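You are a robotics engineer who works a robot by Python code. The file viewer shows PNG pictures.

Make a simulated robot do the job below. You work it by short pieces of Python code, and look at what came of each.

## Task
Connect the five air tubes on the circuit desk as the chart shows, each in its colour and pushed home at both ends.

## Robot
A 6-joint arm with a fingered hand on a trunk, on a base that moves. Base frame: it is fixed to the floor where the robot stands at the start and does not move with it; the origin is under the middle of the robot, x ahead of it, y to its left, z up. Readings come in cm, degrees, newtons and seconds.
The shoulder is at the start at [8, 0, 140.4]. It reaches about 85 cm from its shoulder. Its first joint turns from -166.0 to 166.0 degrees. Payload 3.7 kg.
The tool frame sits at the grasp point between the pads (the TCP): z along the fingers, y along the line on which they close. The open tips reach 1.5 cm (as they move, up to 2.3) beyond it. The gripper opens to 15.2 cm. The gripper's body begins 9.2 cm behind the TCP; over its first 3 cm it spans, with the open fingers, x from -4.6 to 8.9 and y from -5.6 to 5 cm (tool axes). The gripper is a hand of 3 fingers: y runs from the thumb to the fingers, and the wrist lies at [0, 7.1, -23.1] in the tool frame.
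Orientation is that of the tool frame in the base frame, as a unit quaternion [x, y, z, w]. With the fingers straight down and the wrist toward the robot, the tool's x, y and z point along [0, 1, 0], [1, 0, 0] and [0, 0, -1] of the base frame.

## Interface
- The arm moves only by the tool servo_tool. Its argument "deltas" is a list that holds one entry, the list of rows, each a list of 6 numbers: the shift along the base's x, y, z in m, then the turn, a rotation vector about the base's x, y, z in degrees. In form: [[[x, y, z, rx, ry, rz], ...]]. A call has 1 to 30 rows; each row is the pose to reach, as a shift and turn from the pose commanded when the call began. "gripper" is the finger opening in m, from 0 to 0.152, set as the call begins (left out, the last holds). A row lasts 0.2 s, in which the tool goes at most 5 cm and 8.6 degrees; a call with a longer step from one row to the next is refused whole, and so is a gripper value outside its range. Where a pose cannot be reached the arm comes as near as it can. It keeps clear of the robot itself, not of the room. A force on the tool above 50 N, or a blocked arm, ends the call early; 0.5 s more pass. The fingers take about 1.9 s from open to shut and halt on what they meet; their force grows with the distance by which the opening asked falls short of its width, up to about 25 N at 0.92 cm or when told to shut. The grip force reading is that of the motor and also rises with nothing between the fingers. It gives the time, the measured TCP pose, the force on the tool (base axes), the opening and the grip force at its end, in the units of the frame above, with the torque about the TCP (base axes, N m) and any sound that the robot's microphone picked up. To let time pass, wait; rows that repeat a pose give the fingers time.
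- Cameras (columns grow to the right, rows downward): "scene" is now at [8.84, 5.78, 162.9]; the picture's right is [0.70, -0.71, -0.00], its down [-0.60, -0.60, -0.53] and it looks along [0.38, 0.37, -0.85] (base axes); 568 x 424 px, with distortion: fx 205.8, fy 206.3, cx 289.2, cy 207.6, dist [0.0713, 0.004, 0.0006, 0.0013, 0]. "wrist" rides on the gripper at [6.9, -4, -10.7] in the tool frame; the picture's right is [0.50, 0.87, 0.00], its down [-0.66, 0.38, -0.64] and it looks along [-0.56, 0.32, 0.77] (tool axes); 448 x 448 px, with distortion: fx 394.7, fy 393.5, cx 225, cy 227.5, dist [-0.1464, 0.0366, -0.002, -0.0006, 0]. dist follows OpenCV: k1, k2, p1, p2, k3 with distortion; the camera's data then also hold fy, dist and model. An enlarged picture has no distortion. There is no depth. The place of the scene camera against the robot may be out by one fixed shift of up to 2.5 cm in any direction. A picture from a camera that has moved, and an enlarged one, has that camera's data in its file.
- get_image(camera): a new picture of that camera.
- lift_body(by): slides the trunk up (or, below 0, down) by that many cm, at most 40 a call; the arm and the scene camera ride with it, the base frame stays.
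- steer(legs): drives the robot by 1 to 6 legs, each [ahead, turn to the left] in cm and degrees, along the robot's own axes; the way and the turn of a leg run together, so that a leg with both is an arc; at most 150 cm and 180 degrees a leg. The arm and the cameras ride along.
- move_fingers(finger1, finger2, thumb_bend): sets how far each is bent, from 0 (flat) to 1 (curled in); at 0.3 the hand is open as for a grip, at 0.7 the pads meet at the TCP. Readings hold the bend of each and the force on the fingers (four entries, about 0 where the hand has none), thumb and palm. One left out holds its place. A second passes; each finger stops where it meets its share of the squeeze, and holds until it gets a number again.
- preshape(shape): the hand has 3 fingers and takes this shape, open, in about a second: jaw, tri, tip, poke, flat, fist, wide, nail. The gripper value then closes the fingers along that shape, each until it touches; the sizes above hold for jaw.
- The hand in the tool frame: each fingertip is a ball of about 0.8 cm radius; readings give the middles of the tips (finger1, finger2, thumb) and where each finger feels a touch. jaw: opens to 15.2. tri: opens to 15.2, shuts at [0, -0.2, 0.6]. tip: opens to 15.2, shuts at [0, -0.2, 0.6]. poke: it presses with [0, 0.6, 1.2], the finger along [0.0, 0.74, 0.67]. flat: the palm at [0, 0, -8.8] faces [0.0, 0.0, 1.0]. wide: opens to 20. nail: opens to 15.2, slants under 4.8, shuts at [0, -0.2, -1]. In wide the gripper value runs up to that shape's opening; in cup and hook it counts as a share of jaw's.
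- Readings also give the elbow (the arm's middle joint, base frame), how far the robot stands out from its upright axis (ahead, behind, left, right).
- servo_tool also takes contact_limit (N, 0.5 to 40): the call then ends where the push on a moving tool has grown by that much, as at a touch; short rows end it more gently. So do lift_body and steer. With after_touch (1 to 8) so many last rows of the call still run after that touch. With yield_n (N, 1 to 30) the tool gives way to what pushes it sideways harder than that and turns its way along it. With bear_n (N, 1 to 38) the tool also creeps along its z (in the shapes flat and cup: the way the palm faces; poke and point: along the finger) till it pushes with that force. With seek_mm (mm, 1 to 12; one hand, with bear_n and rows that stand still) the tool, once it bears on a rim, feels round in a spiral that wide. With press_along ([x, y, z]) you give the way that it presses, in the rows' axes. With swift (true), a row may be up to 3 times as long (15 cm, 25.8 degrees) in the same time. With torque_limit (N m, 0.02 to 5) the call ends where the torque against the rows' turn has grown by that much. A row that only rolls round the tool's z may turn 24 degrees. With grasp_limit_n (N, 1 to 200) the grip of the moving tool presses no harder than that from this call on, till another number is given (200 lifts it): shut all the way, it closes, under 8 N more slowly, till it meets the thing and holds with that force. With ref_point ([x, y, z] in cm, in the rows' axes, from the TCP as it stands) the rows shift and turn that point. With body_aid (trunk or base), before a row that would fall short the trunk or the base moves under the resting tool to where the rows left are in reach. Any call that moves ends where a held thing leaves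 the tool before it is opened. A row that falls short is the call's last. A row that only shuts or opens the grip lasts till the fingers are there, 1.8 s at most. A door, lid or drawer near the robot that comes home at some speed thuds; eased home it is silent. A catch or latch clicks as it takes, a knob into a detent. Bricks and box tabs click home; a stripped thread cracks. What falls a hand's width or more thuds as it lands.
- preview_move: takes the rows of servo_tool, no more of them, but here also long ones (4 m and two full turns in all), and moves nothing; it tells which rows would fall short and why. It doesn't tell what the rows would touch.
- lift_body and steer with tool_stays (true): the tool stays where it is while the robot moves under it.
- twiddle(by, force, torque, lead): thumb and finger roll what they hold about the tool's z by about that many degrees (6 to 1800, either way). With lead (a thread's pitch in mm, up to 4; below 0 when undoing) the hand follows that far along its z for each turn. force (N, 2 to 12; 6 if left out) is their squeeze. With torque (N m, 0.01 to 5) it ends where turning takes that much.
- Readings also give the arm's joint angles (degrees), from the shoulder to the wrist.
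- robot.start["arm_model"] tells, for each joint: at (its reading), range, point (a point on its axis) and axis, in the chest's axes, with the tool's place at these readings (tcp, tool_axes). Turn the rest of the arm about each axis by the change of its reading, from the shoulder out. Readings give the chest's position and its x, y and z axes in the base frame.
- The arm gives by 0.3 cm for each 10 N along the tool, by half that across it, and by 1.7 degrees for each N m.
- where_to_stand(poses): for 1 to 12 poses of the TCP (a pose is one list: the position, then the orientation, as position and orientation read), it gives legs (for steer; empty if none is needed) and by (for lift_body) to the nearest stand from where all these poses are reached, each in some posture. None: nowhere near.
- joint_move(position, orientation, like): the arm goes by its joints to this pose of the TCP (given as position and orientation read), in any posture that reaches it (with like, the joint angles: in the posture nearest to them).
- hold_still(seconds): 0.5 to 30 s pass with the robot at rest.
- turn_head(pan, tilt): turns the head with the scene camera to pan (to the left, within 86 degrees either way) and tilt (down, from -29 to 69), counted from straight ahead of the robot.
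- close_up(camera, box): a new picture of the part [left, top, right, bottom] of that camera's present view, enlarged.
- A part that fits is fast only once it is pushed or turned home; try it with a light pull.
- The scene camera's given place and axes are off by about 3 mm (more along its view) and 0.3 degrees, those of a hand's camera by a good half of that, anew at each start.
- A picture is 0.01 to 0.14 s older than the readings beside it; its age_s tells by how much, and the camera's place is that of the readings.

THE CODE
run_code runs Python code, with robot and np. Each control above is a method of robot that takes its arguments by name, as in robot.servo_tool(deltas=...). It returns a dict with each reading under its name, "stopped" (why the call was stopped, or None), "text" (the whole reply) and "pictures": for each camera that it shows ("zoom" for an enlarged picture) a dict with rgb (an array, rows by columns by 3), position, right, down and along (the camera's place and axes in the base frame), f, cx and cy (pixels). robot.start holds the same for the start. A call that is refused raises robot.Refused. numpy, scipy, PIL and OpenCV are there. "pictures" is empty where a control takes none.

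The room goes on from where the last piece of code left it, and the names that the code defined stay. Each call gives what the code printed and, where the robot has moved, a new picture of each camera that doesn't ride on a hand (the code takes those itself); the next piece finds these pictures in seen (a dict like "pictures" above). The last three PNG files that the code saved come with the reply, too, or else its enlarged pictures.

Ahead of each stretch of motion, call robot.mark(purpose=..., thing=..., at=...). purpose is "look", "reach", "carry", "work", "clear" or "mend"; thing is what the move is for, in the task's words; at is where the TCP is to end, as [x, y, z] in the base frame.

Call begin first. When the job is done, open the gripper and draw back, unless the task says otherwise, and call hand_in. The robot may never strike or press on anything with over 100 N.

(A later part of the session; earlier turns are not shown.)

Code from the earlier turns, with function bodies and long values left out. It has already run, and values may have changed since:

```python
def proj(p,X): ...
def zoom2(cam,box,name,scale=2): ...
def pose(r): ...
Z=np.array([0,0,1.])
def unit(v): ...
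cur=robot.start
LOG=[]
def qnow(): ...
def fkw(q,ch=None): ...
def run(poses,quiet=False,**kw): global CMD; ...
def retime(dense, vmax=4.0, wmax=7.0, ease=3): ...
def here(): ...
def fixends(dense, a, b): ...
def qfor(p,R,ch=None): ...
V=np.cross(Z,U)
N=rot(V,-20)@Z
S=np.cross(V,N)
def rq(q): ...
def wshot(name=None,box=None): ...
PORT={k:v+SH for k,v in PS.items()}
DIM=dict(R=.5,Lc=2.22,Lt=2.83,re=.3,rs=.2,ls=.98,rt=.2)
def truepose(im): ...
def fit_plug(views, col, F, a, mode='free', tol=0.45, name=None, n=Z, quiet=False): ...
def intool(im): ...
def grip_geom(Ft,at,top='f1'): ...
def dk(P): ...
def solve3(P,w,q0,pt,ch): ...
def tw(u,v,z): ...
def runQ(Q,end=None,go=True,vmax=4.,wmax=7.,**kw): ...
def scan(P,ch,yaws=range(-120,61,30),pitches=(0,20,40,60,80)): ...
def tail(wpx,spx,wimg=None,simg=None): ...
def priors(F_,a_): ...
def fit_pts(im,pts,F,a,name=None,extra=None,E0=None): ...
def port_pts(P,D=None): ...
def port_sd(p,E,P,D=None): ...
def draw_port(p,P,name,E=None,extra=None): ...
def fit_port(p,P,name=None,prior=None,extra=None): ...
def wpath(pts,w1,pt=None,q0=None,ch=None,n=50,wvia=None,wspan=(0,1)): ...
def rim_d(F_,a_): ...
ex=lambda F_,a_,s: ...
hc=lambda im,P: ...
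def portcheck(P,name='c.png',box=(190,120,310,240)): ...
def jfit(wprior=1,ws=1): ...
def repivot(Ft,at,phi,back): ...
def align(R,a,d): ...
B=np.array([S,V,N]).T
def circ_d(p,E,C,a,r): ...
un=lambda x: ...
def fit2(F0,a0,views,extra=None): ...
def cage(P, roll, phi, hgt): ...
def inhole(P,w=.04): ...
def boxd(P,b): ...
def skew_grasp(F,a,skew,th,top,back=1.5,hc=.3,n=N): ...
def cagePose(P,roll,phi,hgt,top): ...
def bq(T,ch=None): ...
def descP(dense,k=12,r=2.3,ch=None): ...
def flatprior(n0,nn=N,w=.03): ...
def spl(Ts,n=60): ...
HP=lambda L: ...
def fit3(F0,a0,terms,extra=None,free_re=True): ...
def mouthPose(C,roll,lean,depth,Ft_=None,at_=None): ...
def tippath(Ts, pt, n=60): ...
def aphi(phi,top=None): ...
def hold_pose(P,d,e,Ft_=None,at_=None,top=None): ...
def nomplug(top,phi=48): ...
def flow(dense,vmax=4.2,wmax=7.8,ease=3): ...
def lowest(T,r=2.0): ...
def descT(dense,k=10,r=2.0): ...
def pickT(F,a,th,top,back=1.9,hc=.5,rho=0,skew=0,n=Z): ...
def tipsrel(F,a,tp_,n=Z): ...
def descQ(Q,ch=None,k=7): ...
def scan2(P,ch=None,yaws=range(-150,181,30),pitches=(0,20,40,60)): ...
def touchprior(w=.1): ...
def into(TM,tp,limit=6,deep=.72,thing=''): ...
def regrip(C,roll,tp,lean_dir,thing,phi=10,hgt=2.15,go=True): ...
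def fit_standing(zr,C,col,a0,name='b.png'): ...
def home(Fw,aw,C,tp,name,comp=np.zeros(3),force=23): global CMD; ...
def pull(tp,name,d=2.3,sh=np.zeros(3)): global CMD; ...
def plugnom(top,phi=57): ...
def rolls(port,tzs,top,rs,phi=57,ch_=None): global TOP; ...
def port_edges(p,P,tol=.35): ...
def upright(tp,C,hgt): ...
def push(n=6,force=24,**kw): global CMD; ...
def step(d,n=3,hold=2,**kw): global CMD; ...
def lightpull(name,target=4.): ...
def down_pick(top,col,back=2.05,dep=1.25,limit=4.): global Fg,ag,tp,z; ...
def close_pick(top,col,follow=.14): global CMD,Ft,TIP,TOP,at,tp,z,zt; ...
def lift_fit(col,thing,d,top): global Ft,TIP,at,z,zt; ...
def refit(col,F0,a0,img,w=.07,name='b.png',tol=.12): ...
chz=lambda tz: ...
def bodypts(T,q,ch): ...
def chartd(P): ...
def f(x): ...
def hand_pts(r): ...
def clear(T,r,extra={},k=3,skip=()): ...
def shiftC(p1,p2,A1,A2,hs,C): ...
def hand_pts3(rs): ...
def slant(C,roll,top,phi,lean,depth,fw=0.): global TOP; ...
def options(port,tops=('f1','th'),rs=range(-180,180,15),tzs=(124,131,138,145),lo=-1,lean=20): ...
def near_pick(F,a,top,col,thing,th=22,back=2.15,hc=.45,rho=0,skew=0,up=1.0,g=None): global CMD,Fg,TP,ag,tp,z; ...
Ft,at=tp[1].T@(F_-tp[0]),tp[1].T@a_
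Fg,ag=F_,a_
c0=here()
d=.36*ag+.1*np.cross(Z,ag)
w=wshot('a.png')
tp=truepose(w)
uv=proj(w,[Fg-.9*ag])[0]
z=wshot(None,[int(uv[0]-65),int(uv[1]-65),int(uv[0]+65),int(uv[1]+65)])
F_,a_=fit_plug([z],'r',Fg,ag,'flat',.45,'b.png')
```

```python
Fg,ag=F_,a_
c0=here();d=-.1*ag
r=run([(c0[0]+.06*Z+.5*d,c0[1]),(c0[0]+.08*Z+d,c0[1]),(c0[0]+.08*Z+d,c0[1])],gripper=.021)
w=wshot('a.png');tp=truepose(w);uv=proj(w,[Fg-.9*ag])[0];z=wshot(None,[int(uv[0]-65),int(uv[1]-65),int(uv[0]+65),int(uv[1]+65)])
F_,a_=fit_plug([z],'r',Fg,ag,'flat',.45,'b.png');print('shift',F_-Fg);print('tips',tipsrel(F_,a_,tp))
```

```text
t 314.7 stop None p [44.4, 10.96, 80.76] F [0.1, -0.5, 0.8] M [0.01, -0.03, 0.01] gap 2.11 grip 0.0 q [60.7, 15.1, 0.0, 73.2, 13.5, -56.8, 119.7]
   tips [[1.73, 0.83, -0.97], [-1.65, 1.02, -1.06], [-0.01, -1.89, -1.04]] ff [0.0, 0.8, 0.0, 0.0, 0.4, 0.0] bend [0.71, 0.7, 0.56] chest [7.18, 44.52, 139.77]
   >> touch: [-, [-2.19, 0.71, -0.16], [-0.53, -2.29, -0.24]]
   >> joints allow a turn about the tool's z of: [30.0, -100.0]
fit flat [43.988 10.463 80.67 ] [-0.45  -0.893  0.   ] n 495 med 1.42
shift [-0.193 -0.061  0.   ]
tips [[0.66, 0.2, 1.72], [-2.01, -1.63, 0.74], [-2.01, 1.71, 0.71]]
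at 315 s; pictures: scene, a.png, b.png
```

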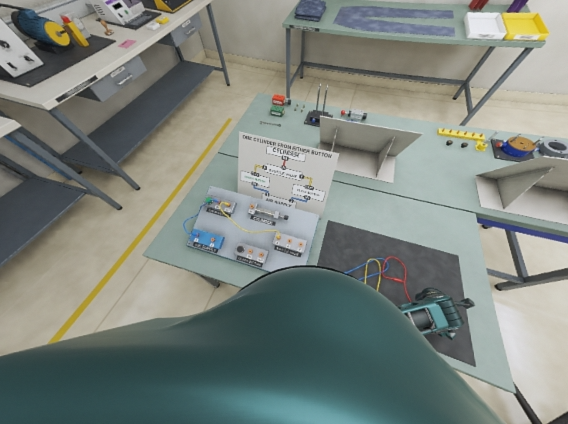

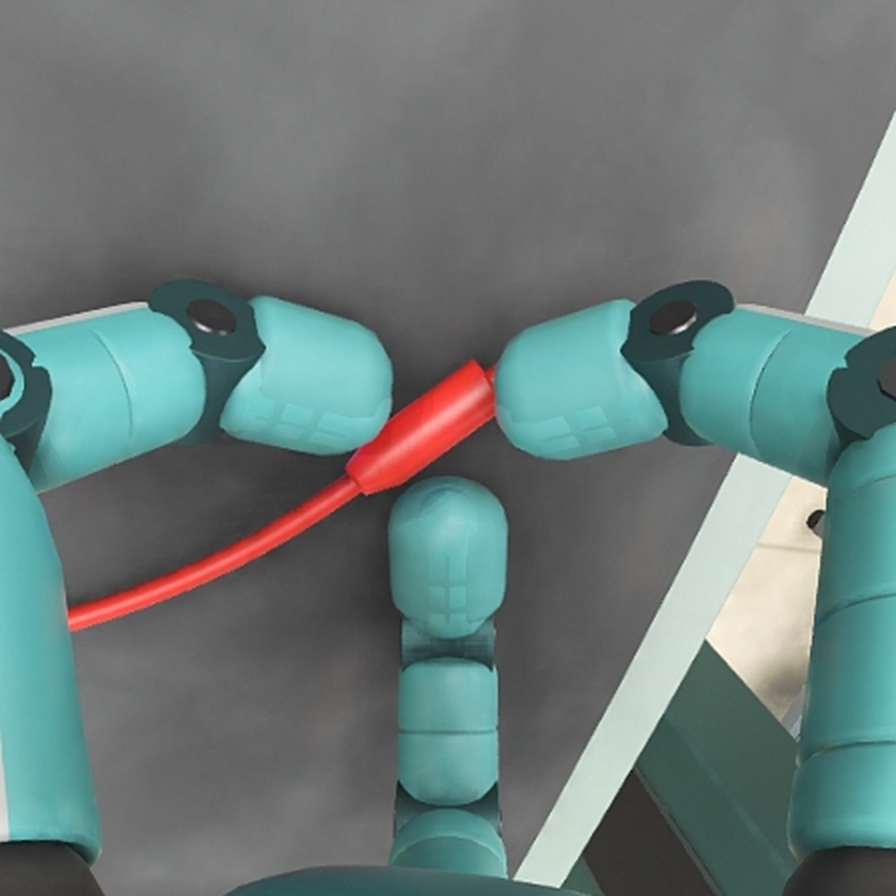

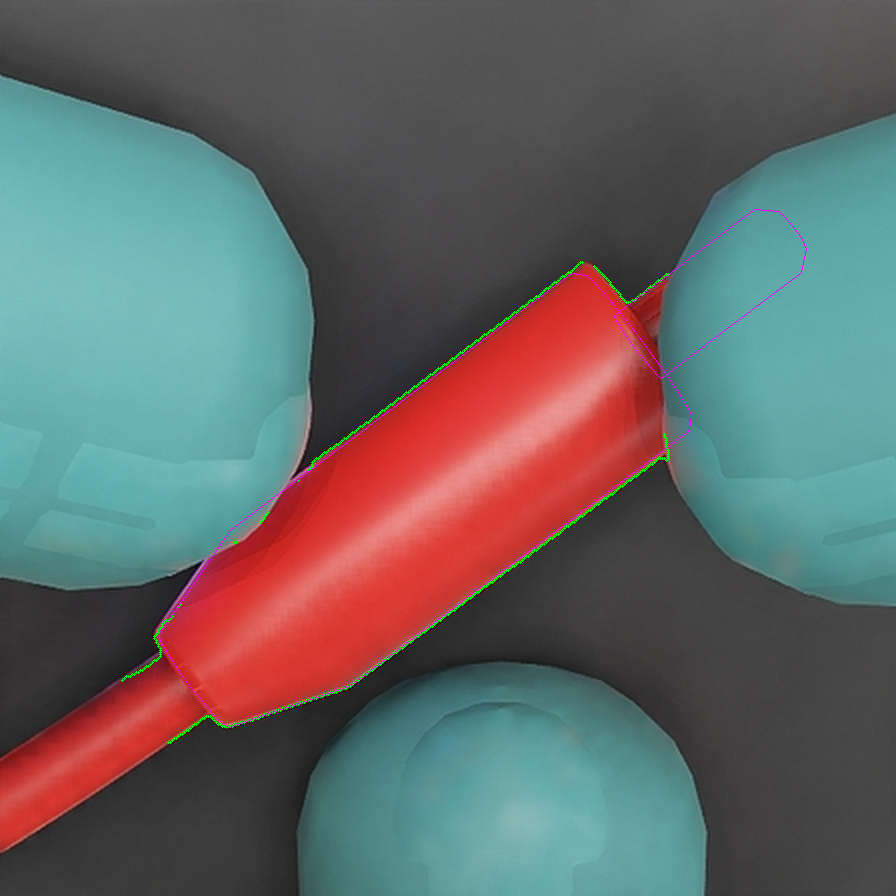

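```python
Fg,ag=F_,a_
c0=here();d=-.05*ag
r=run([(c0[0]-x*Z+d,c0[1]) for x in (.05,.12,.18,.22,.22,.22,.22)],gripper=0.0,grasp_limit_n=5)
z=wshot('a.png',[165,140,285,260])
```

```text
t 316.7 stop None p [44.37, 11.01, 80.55] F [-0.9, -0.4, 3.3] M [-0.02, -0.02, 0.02] gap 0.94 grip 5.0 q [60.6, 15.2, 0.0, 72.7, 13.5, -56.5, 119.7]
   tips [[1.16, 0.73, -1.01], [-1.14, 0.69, -0.97], [-0.02, -1.24, -0.98]] ff [8.2, 5.7, 0.0, 0.1, 4.6, 0.1] bend [0.73, 0.73, 0.6] chest [7.25, 44.53, 139.69]
   >> mean force: [-0.61, -0.52, 4.07]
   >> touch: [[0.71, 0.53, -0.41], [-0.99, -0.06, -0.44], [-0.44, -0.74, -0.5]]
   >> joints allow a turn about the tool's z of: [30.0, -100.0]
at 317 s; pictures: scene, a.png
```

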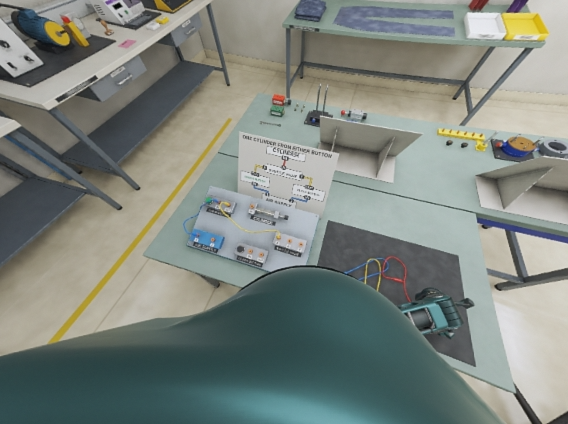

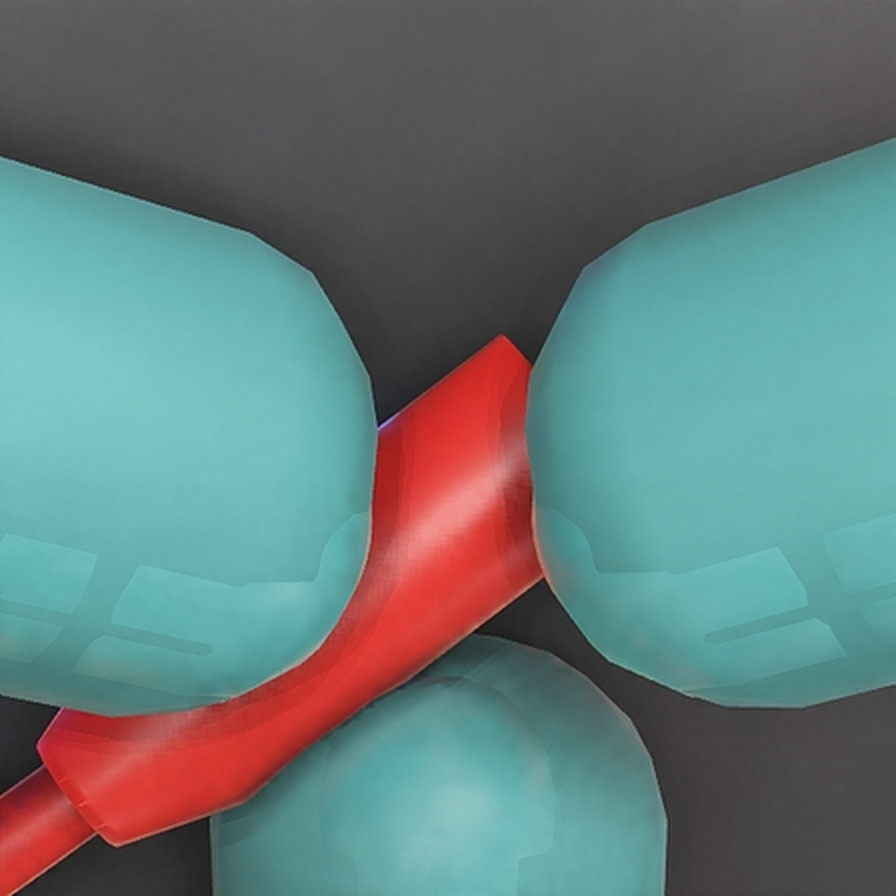

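```python
TOP='f1';Ft,at=np.array([.6,.1,-.1]),aphi(64,'f1');TIP=Ft+DIM['ls']*at
q0=qnow();Q=wpath([tw(.5,-43.3,83),tw(2.5,-41.5,90),tw(9,-37,104),tw(16,-32,120)],np.array([18,-92,124.]),Ft,q0,None,50,wspan=(0,.8))
descQ(Q,None,9)
```

```text
(61, 15, 73, 14, -56, 120) plug [  0.7 -43.2  80.8] yaw -129 g(fwd,lat,up) [ 0.07  0.   -1.  ] wrist [ -1. -35. 103.] low z 80.4
(61, 12, 85, 14, -60, 120) plug [  0.7 -43.1  84.5] yaw -128 g(fwd,lat,up) [ 0.06  0.08 -1.  ] wrist [ -2. -33. 106.] low z 83.9
(59, 9, 97, 15, -66, 121) plug [  2.1 -41.8  88.9] yaw -126 g(fwd,lat,up) [ 0.05  0.14 -0.99] wrist [ -2. -31. 110.] low z 88.1
(57, 8, 107, 16, -72, 122) plug [  4.  -40.4  93.6] yaw -122 g(fwd,lat,up) [ 0.04  0.19 -0.98] wrist [ -1. -29. 114.] low z 92.7
(54, 9, 116, 16, -79, 122) plug [  6.4 -38.8  98.6] yaw -117 g(fwd,lat,up) [ 0.02  0.24 -0.97] wrist [ -1. -27. 119.] low z 97.5
(51, 11, 123, 17, -85, 123) plug [  8.9 -37.1 103.7] yaw -112 g(fwd,lat,up) [-0.    0.3  -0.95] wrist [  0. -25. 123.] low z 102.3
(47, 14, 129, 18, -90, 124) plug [ 11.1 -35.5 108.8] yaw -108 g(fwd,lat,up) [-0.04  0.37 -0.93] wrist [  0. -23. 127.] low z 107.0
(44, 17, 135, 18, -92, 124) plug [ 13.4 -33.9 113.9] yaw -105 g(fwd,lat,up) [-0.1   0.46 -0.88] wrist [  1. -21. 130.] low z 111.7
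(40, 21, 140, 18, -92, 124) plug [ 16. -32. 120.] yaw -102 g(fwd,lat,up) [-0.17  0.57 -0.8 ] wrist [  1. -19. 133.] low z 117.1
at 317 s; pictures: none, as the robot has not moved
```

```python
Tend=fkw(Q[-1]);robot.mark(purpose='carry',thing='red tube to shuttle valve A',at=[float(x) for x in Tend[0]])
dense=fixends([fkw(q) for q in Q],here(),Tend);path=[(here()[0]+.08*Z,here()[1])]+retime(dense,3.2,7,4)
r=run(path,gripper=0.0,grasp_limit_n=13)
z=wshot('a.png',[165,140,285,260]);w=wshot('b.png');zs=zoom2('scene',[320,190,470,330],'c.png')
```

```text
t 320.8 stop None p [57.1, 24.96, 119.51] F [-0.2, 0.4, -0.2] M [0.01, -0.02, -0.01] gap 0.83 grip 9.2 q [40.7, 20.7, 0.0, 140.7, 18.3, -92.2, 123.6]
   tips [[1.16, 0.66, -0.93], [-1.06, 0.57, -0.98], [0.0, -1.11, -1.05]] ff [8.6, 8.6, 0.0, 0.0, 8.0, 0.0] bend [0.73, 0.73, 0.6] chest [7.39, 44.44, 139.78]
   >> touch: [[0.63, 0.43, -0.3], [-0.88, 0.06, -0.45], [-0.41, -0.67, -0.56]]
   >> joints allow a turn about the tool's z of: [50.0, -30.0]
at 323 s; pictures: scene, a.png, b.png, c.png
```

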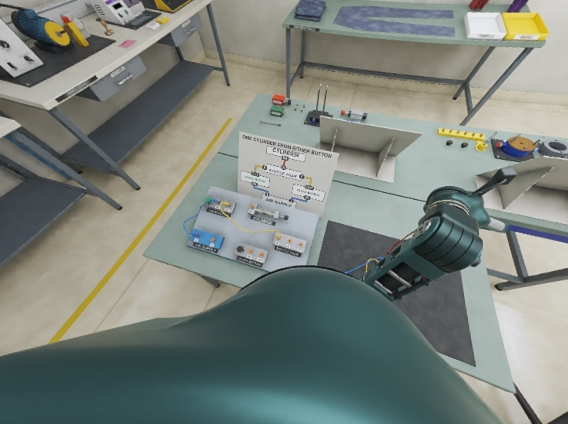

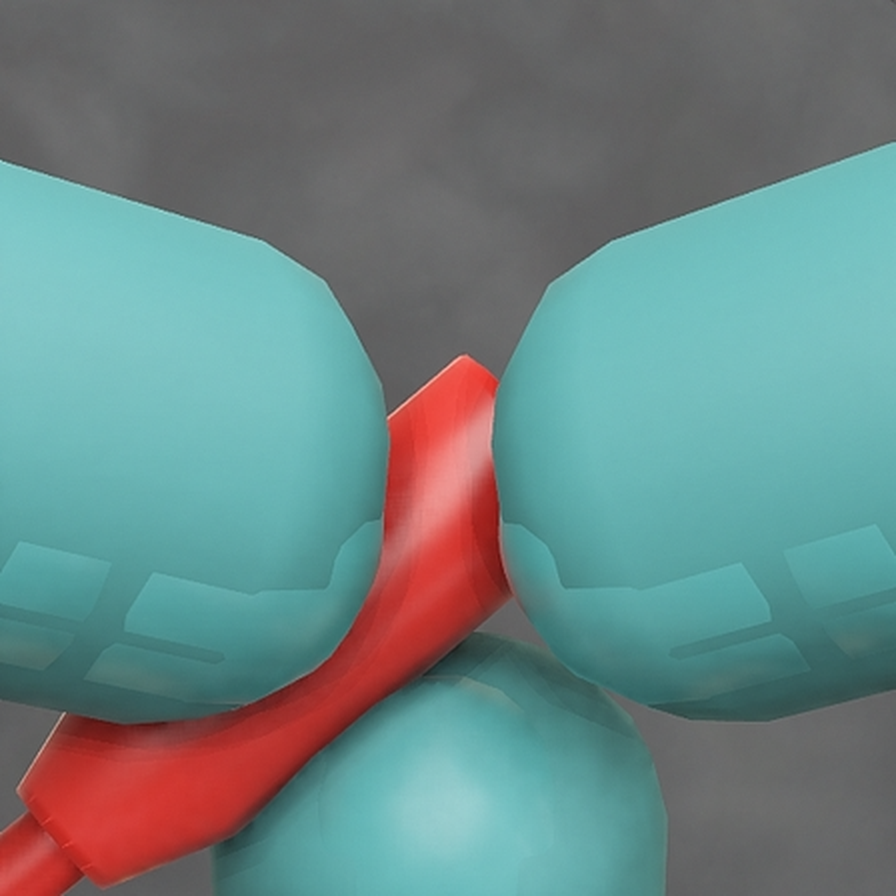

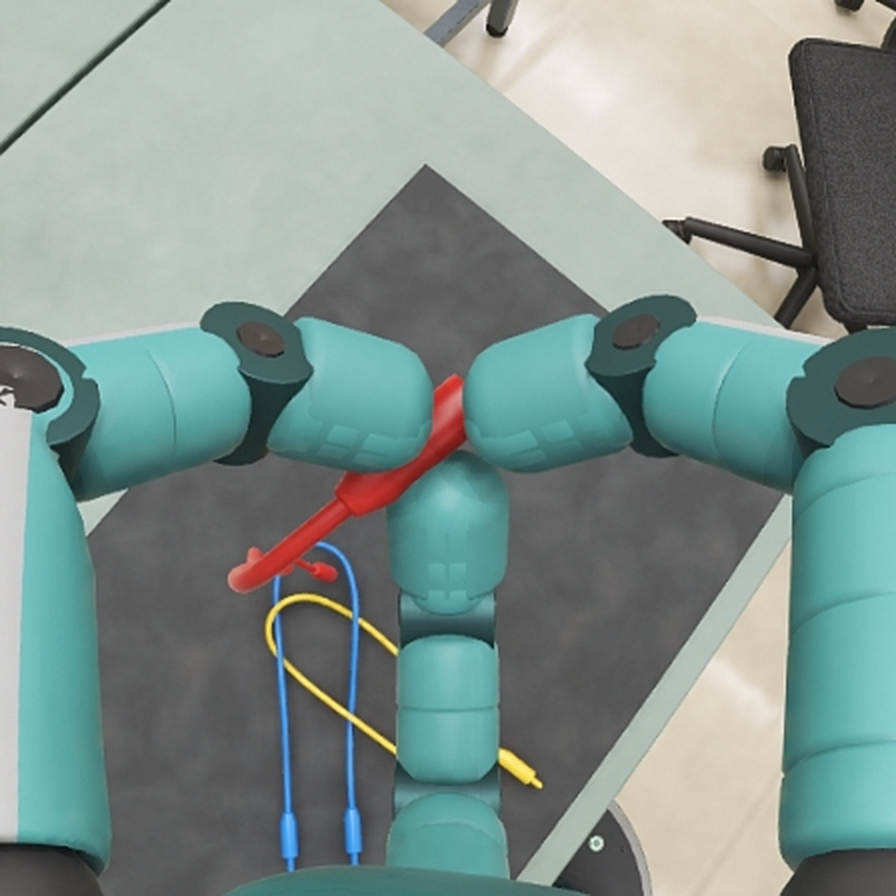

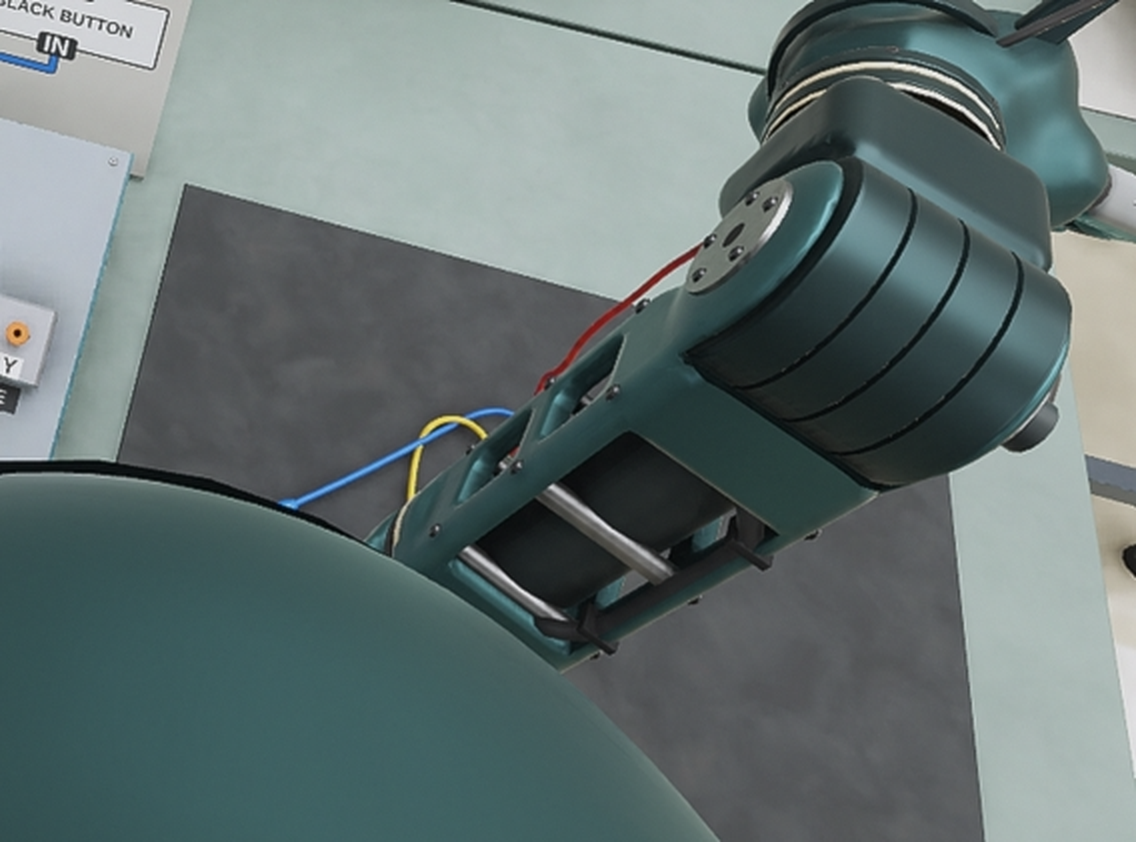

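```python
zt=intool(z);F0,a0=fit_plug([zt],'r',Ft,at,'free',.45,None,n=np.array([0,0,1.]));Ft,at=refit('r',F0,a0,zt,w=.1);TIP=Ft+DIM['ls']*at
CA=PORT['A']+.2*N;ROLL=-47;LEAN=19
TM=mouthPose(CA,ROLL,LEAN,0);TH=(TM[0]+1.7*N,TM[1]);qH=qfor(*TH);print(rq(qH),clear((TM[0]-.25*N,TM[1]),1.2,skip=('A',)))
PH=TH[0]+TH[1]@Ft
Q=wpath([tw(24,-30,120.5),tw(29.5,-26.5,116),tw(25,-12,109),tw(15,3,101),PH+3.2*N-.8*V+.5*S,PH],qH[3:],Ft,None,None,60,wspan=(0.15,.9))
descQ(Q,None,12);print([(clear(fkw(q_),1.2,k=1)[0],round(min(chartd(fkw(q_)[0]+fkw(q_)[1]@c)-ra for _,c,ra in hand_pts(1.2)),1)) for q_ in Q[24::5]])
```

```text
fit free [ 0.461  0.143 -0.043] [0.786 0.421 0.453] n 232 med 0.38
   0.3  -4.5 -10.8  -0.1  -0.   -0.3   2.4  -0.1  -1.6  -0.7   1.9
  -1.3] sd [0.003 0.067 0.03  0.026 0.012]

plug in tool [ 0.502  0.123 -0.097] [0.8   0.414 0.434] phi 64.3 lat -0.14 yaw -2.4
   f1 (fwd,lat,up) [0.388 0.056 1.124]
   f2 (fwd,lat,up) [-1.448  1.078  0.401]
   th (fwd,lat,up) [-1.325 -0.904  0.326]
   touch f1 [0.142 0.181 0.315]
   touch f2 [-1.285  0.6   -0.163]
   touch th [-1.259 -0.274 -0.121]
(11, 9, 93, 69, -106, 119) [(0.22, 'f1k', 'shu'), (0.6, 'thk', 'X'), (0.89, 'f1k', 'Y')]
(41, 21, 141, 18, -92, 124) plug [ 15.9 -32.1 120. ] yaw -100 g(fwd,lat,up) [-0.2   0.63 -0.75] wrist [  0. -19. 133.] low z 117.1
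(36, 27, 132, 18, -92, 124) plug [ 21.1 -31.  120.5] yaw -95 g(fwd,lat,up) [-0.18  0.61 -0.77] wrist [  5. -19. 134.] low z 117.9
(32, 31, 124, 19, -92, 124) plug [ 25.5 -29.4 120.1] yaw -90 g(fwd,lat,up) [-0.15  0.57 -0.81] wrist [  9. -19. 135.] low z 117.8
(30, 35, 112, 24, -94, 123) plug [ 29.5 -26.6 116.1] yaw -82 g(fwd,lat,up) [-0.03  0.46 -0.89] wrist [ 15. -21. 134.] low z 114.5
(28, 31, 114, 30, -95, 123) plug [ 29.  -22.  113.5] yaw -75 g(fwd,lat,up) [ 0.03  0.45 -0.89] wrist [ 14. -19. 132.] low z 112.1
(26, 25, 120, 37, -97, 122) plug [ 26.9 -16.3 111. ] yaw -67 g(fwd,lat,up) [ 0.08  0.46 -0.89] wrist [ 12. -16. 130.] low z 109.8
(24, 19, 123, 45, -99, 121) plug [ 24.   -9.9 108. ] yaw -56 g(fwd,lat,up) [ 0.18  0.45 -0.87] wrist [ 10. -14. 127.] low z 107.1
(22, 14, 125, 52, -101, 121) plug [ 20.9  -4.7 105.5] yaw -47 g(fwd,lat,up) [ 0.27  0.45 -0.85] wrist [  9. -12. 125.] low z 104.8
(19, 9, 125, 59, -103, 120) plug [ 17.4   0.1 102.9] yaw -38 g(fwd,lat,up) [ 0.37  0.45 -0.81] wrist [  8. -11. 122.] low z 102.5
(16, 5, 120, 65, -105, 120) plug [13.1  4.7 99.6] yaw -29 g(fwd,lat,up) [ 0.52  0.42 -0.74] wrist [  8.  -9. 118.] low z 99.4
(14, 3, 114, 69, -106, 119) plug [ 9.5  7.8 96.4] yaw -23 g(fwd,lat,up) [ 0.65  0.39 -0.66] wrist [  9.  -8. 114.] low z 96.0
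(11, 9, 93, 69, -106, 119) plug [ 9.8  9.3 91.9] yaw -24 g(fwd,lat,up) [ 0.81  0.25 -0.53] wrist [ 14.  -7. 109.] low z 91.0
[((18.8, 'f2t', 'panel'), np.float64(15.9)), ((17.41, 'f2t', 'panel'), np.float64(17.1)), ((16.09, 'f2t', 'panel'), np.float64(18.5)), ((14.91, 'f1t', 'panel'), np.float64(19.7)), ((12.06, 'f2d', 'Y'), np.float64(20.8)), ((9.03, 'f2t', 'Y'), np.float64(21.7)), ((5.36, 'tht', 'X'), np.float64(21.5)), ((1.37, 'f1k', 'Y'), np.float64(16.6))]
at 323 s; pictures: b.png
```

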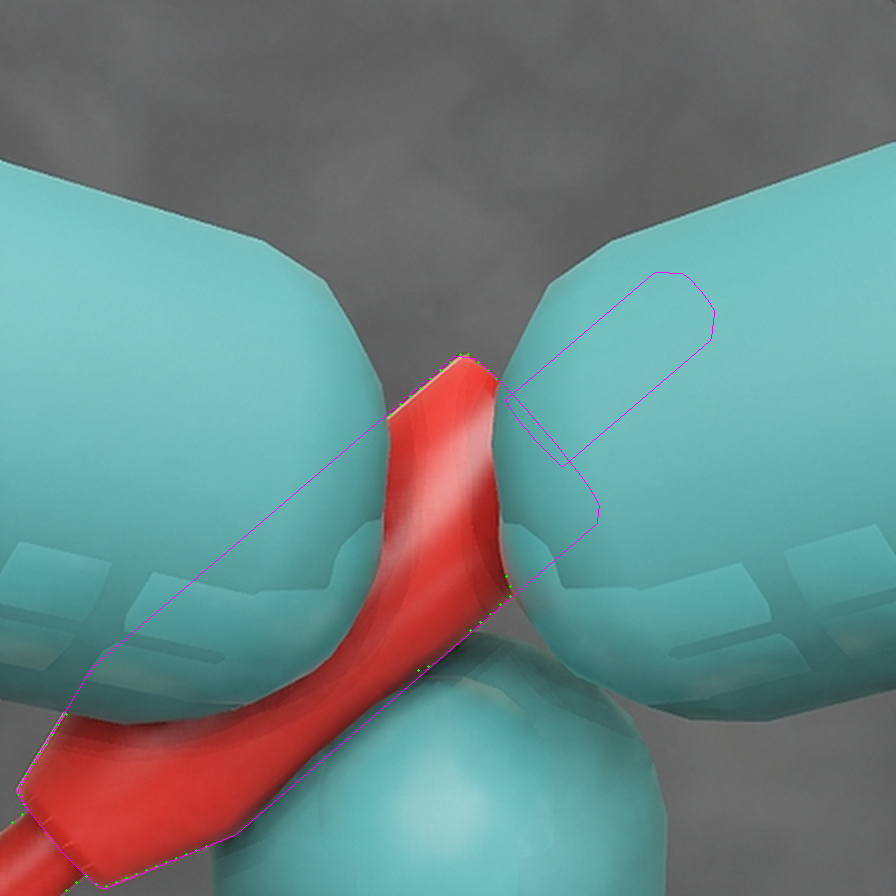

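```python
ROLL=-44;LEAN=22
TM=mouthPose(CA,ROLL,LEAN,0);TH=(TM[0]+1.7*N,TM[1]);qH=qfor(*TH);print(rq(qH),clear((TM[0]-.2*N,TM[1]),1.2,skip=('A',)))
PH=TH[0]+TH[1]@Ft
Q=wpath([tw(24,-30,120.5),tw(29.5,-26.5,116),tw(25,-12,109),tw(15,3,101),PH+3.2*N-.8*V+.5*S,PH],qH[3:],Ft,None,None,60,wspan=(0.15,.9))
robot.mark(purpose='carry',thing='red tube to shuttle valve A',at=[float(x) for x in TH[0]])
r=runQ(Q,TH,vmax=3.0,wmax=7)
w=wshot('a.png');tp=truepose(w);zs=zoom2('scene',[250,190,420,310],'c.png');z=wshot('b.png',[160,130,300,280])
```

```text
(9, 9, 96, 66, -107, 119) [(0.39, 'thk', 'X'), (0.47, 'f1k', 'shu'), (1.06, 'f1k', 'Y')]
26 rows; qmin [   9.    3.   96.   18. -107.  119.] qmax [ 40.  35. 140.  66. -92. 124.] end [   9.    9.   96.   66. -107.  119.] maxstep 7.5
t 328.5 stop None p [42.03, 63.76, 91.92] F [0.3, 0.3, -0.1] M [0.0, -0.03, 0.0] gap 0.8 grip 8.9 q [9.2, 9.2, 0.0, 95.5, 66.5, -107.2, 118.8]
   tips [[1.05, 0.52, -1.01], [-1.06, 0.57, -0.98], [0.0, -1.11, -1.05]] ff [8.1, 7.5, 0.0, 0.0, 9.2, 0.0] bend [0.73, 0.73, 0.6] chest [7.4, 44.44, 139.79]
   >> touch: [[0.58, 0.4, -0.28], [-0.9, -0.17, -0.35], [-0.39, -0.66, -0.62]]
   >> joints allow a turn about the tool's z of: [50.0, -10.0]
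at 329 s; pictures: scene, a.png, c.png, b.png
```

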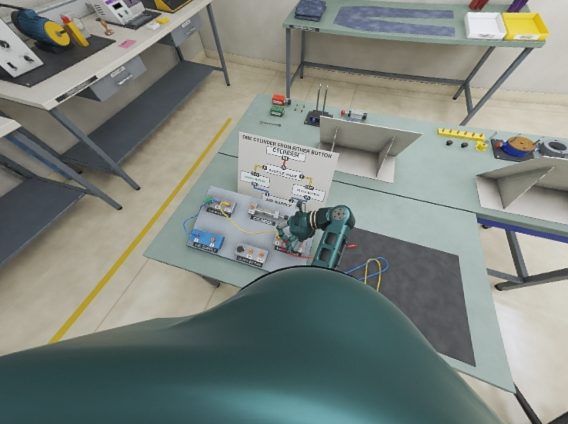

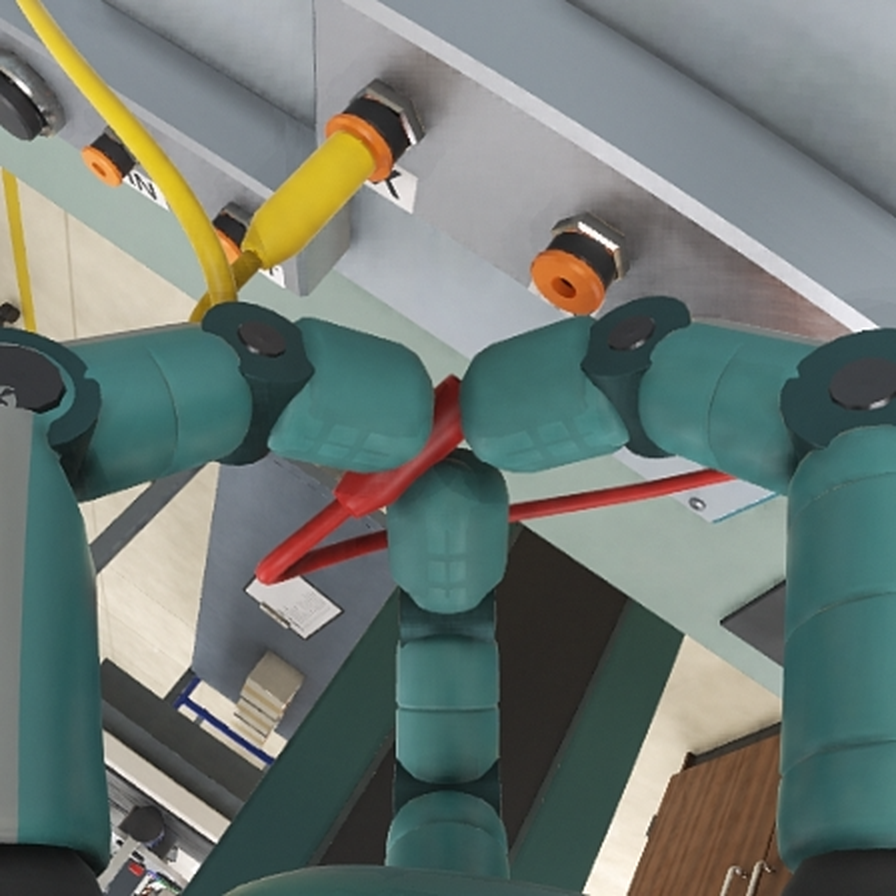

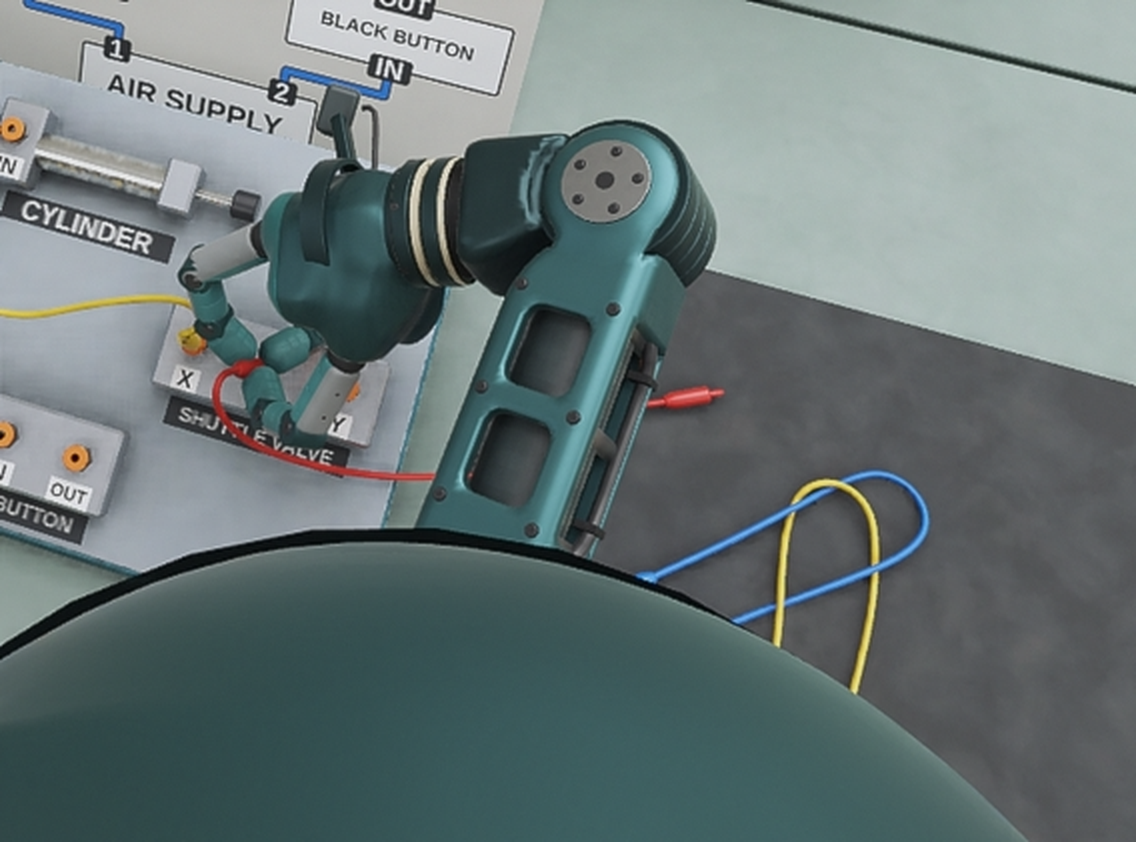

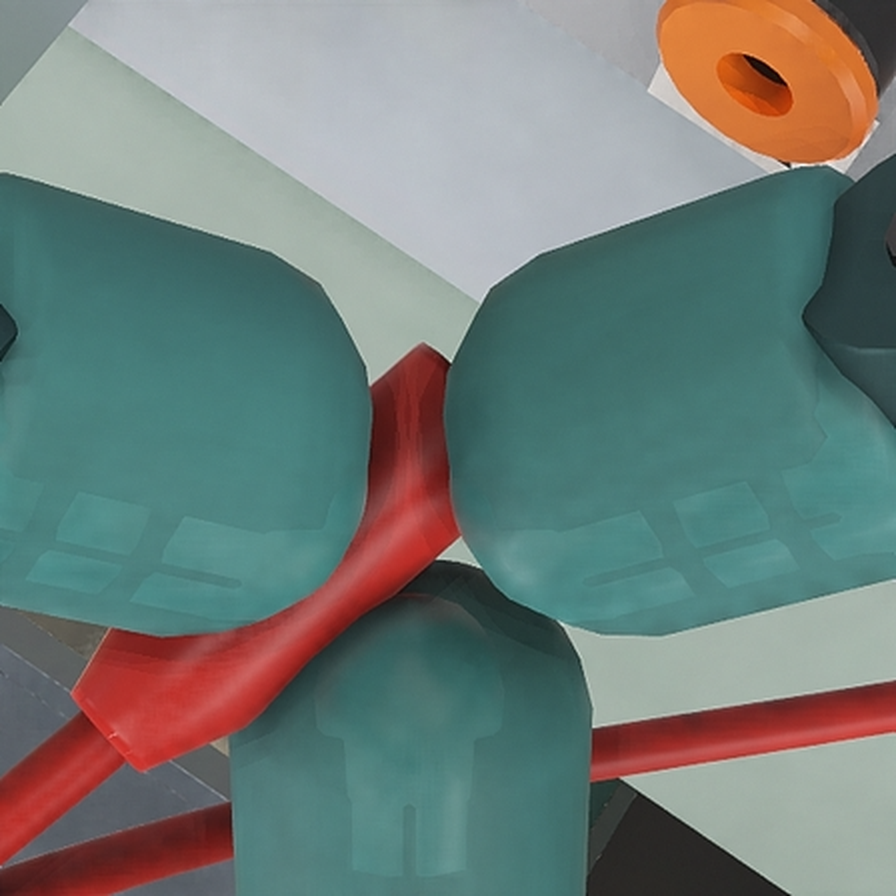

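```python
z1=wshot('a.png',[160,225,205,270]);z2=wshot('c.png',[205,175,250,220])
zp=wshot(None,[252,98,322,168]);CA2=fit_port(zp,CA,'b.png');print(dk(CA2),(CA2-CA)@B)
```

```text
port [43.718 63.864 89.768] moved [-0.138  0.054  0.196] n 571 rms 0.73 sd 0.017
[13.108  9.138  4.51 ] [-0.05   0.08   0.227]
at 329 s; pictures: a.png, c.png, b.png
```

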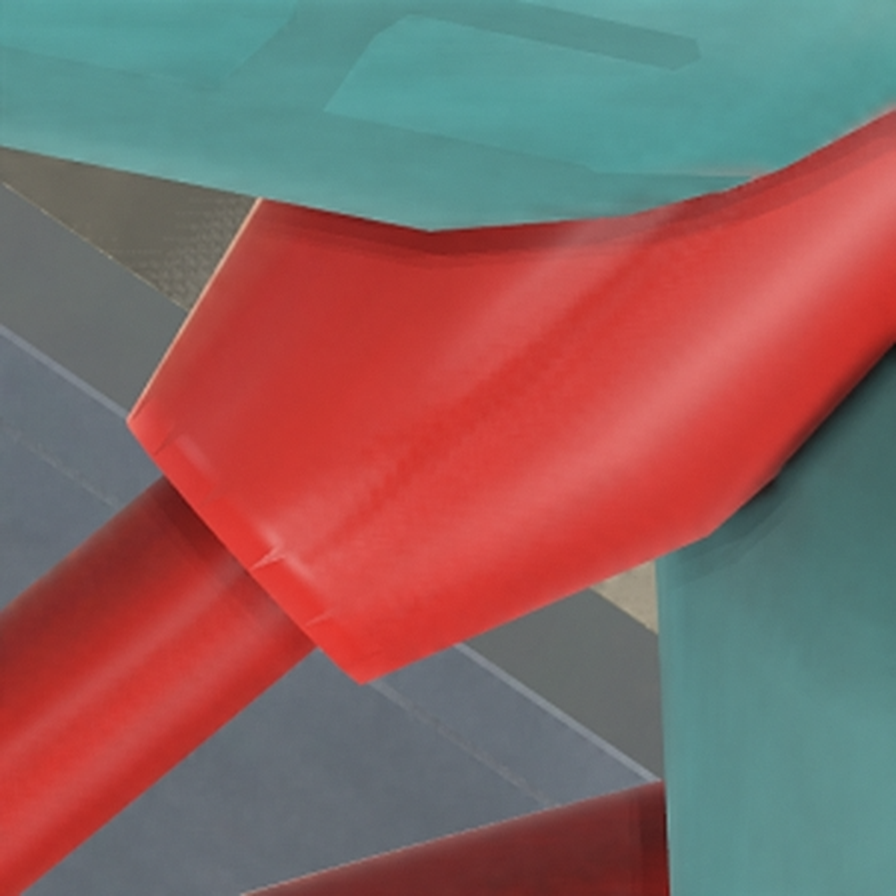

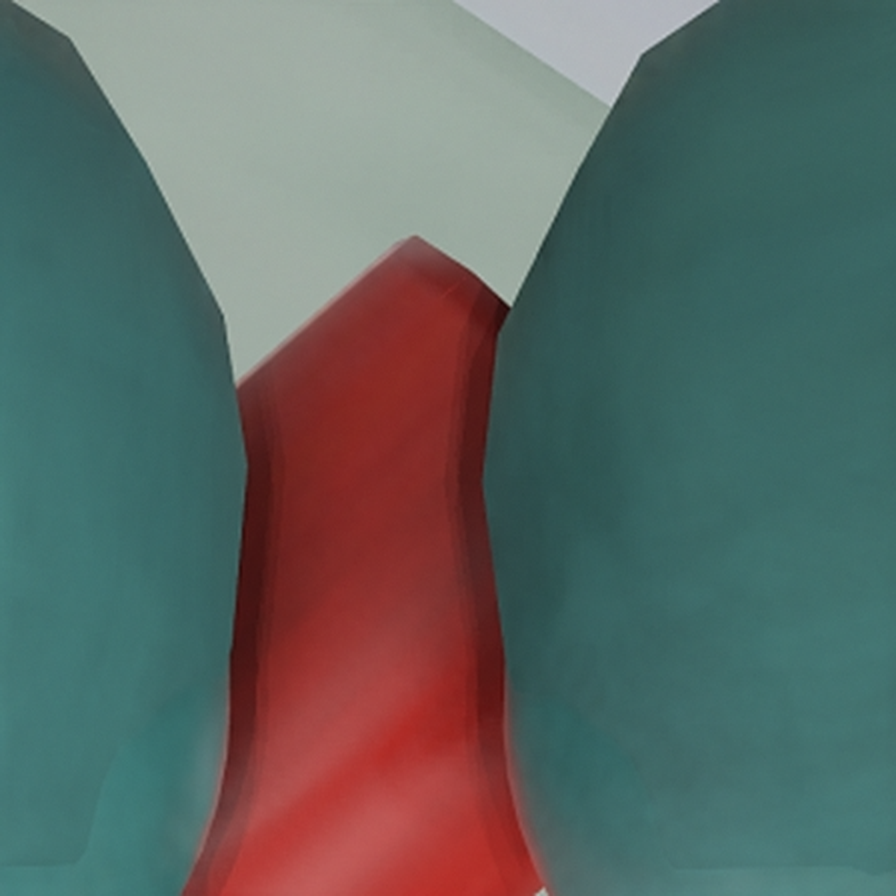

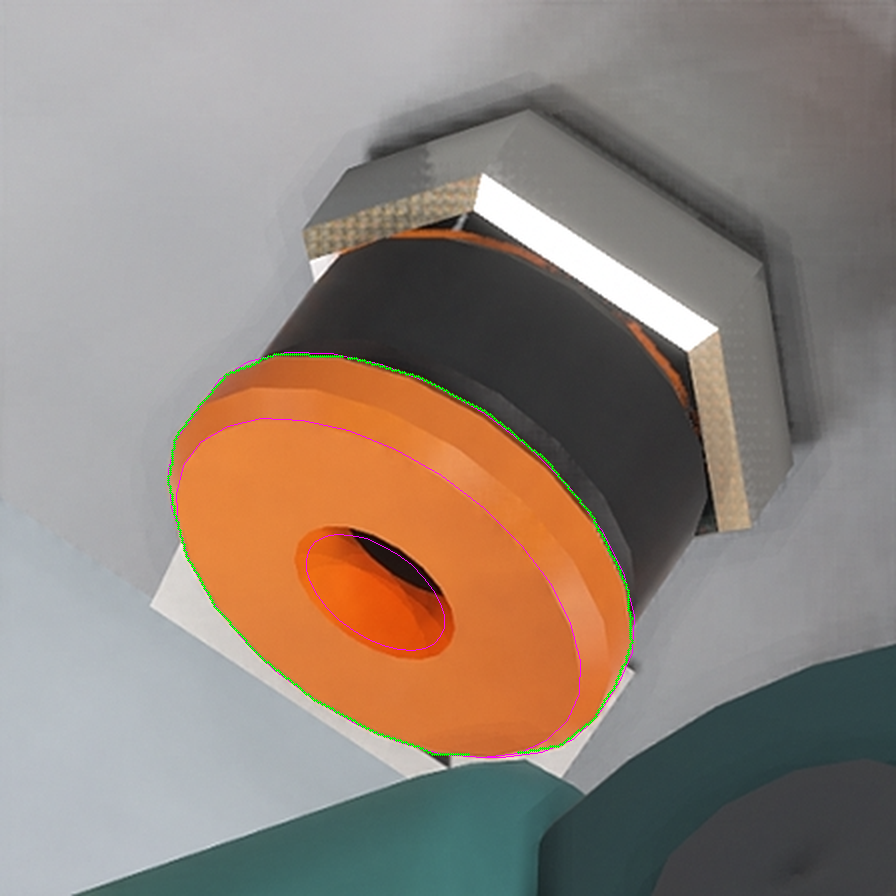

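```python
z1t,z2t=intool(z1),intool(z2)
s1=HP([(258,200),(200,297),(150,381),(420,659),(520,617),(620,574),(710,536)]);rim1=HP([(127,421),(163,475),(207,525),(255,579),(316,645),(359,685)])
s2=HP([(237,385),(290,337),(345,287),(395,242),(416,235),(470,269),(509,306),(538,892)])
F_,a_=fit3(Ft,at,[(z1t,s1,1.5,'s'),(z2t,s2,1.5,'s'),(z1t,rim1,1.2,'c')],touchprior(.12));grip_geom(F_,a_,'f1')
print('tip',(tp[0]+tp[1]@(F_+DIM['ls']*a_)-CA2)@B,'axis',tp[1]@a_@B,'ray',unit(CA2-w['position'])@B)
print('reading vs camera',(pose(cur)[0]-tp[0])@B,(TH[0]-tp[0])@B)
```

```text
[ 0.1  0.1  0.1 -0.4  0.1  0.2  0.5 -1.1 -0.7 -0.2  1.6  4.4 -0.2 -1.5 -0.5  0.1  0.4 -0.4 -0.6 -0.1  0.6  0.2 -0.2 -0.2  0.6 -1.2] sd [0.004 0.026 0.016 0.01  0.006]
plug in tool [ 0.43   0.115 -0.011] [0.771 0.418 0.48 ] phi 61.3 lat -0.12 yaw -1.3
   f1 (fwd,lat,up) [ 0.168 -0.008  1.232]
   f2 (fwd,lat,up) [-1.424  1.091  0.386]
   th (fwd,lat,up) [-1.343 -0.895  0.401]
   touch f1 [0.106 0.158 0.374]
   touch f2 [-1.308  0.401 -0.307]
   touch th [-1.249 -0.291 -0.005]
tip [-0.16   0.016  1.578] axis [ 0.221 -0.243 -0.945] ray [-0.842  0.045 -0.538]
reading vs camera [-0.155 -0.149 -0.179] [ 0.063 -0.034 -0.139]
at 329 s; pictures: none, as the robot has not moved
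```

```python
Ft,at=F_,a_;TIP=Ft+DIM['ls']*at;CA=CA2;LEAN=21
TM=mouthPose(CA,ROLL,LEAN,0);print(clear((TM[0]-.3*N,TM[1]),1.17,k=4))
CMD=tp
r=into(TM,tp,limit=4,deep=.5,thing='red tube plug into shuttle valve A')
w=wshot();t2=truepose(w);z=wshot('b.png',[165,130,305,270]);print('tip',(t2[0]+t2[1]@TIP-CA)@B,'by reading',(pose(cur)[0]+pose(cur)[1]@TIP-CA)@B)
zp2=wshot('a.png',[228,128,288,188]);z2=wshot('c.png',[205,175,250,220])
```

```text
[(0.28, 'f1d', 'A'), (0.56, 'thk', 'X'), (0.74, 'f1k', 'shu'), (1.05, 'f1k', 'Y')]
t 330.8 stop None p [42.91, 64.11, 90.33] F [-0.9, 0.1, 1.7] M [0.05, 0.02, -0.01] gap 0.68 grip 13.2 q [9.8, 7.9, 0.0, 93.3, 65.9, -103.5, 113.1]
   tips [[1.01, 0.5, -1.16], [-1.06, 0.57, -0.98], [0.0, -1.11, -1.05]] ff [12.9, 10.8, 0.0, 0.1, 11.8, 0.1] bend [0.74, 0.73, 0.61] chest [7.34, 44.6, 139.59]
   >> touch: [[0.42, 0.33, -0.39], [-0.86, -0.02, -0.46], [-0.39, -0.78, -0.45]]
   >> joints allow a turn about the tool's z of: [60.0, -20.0]
F [-0.228  0.279  1.892]
tip [-0.037 -0.122 -0.524] by reading [ 0.066  0.02  -0.386]
at 331 s; pictures: scene, b.png, a.png, c.png
```

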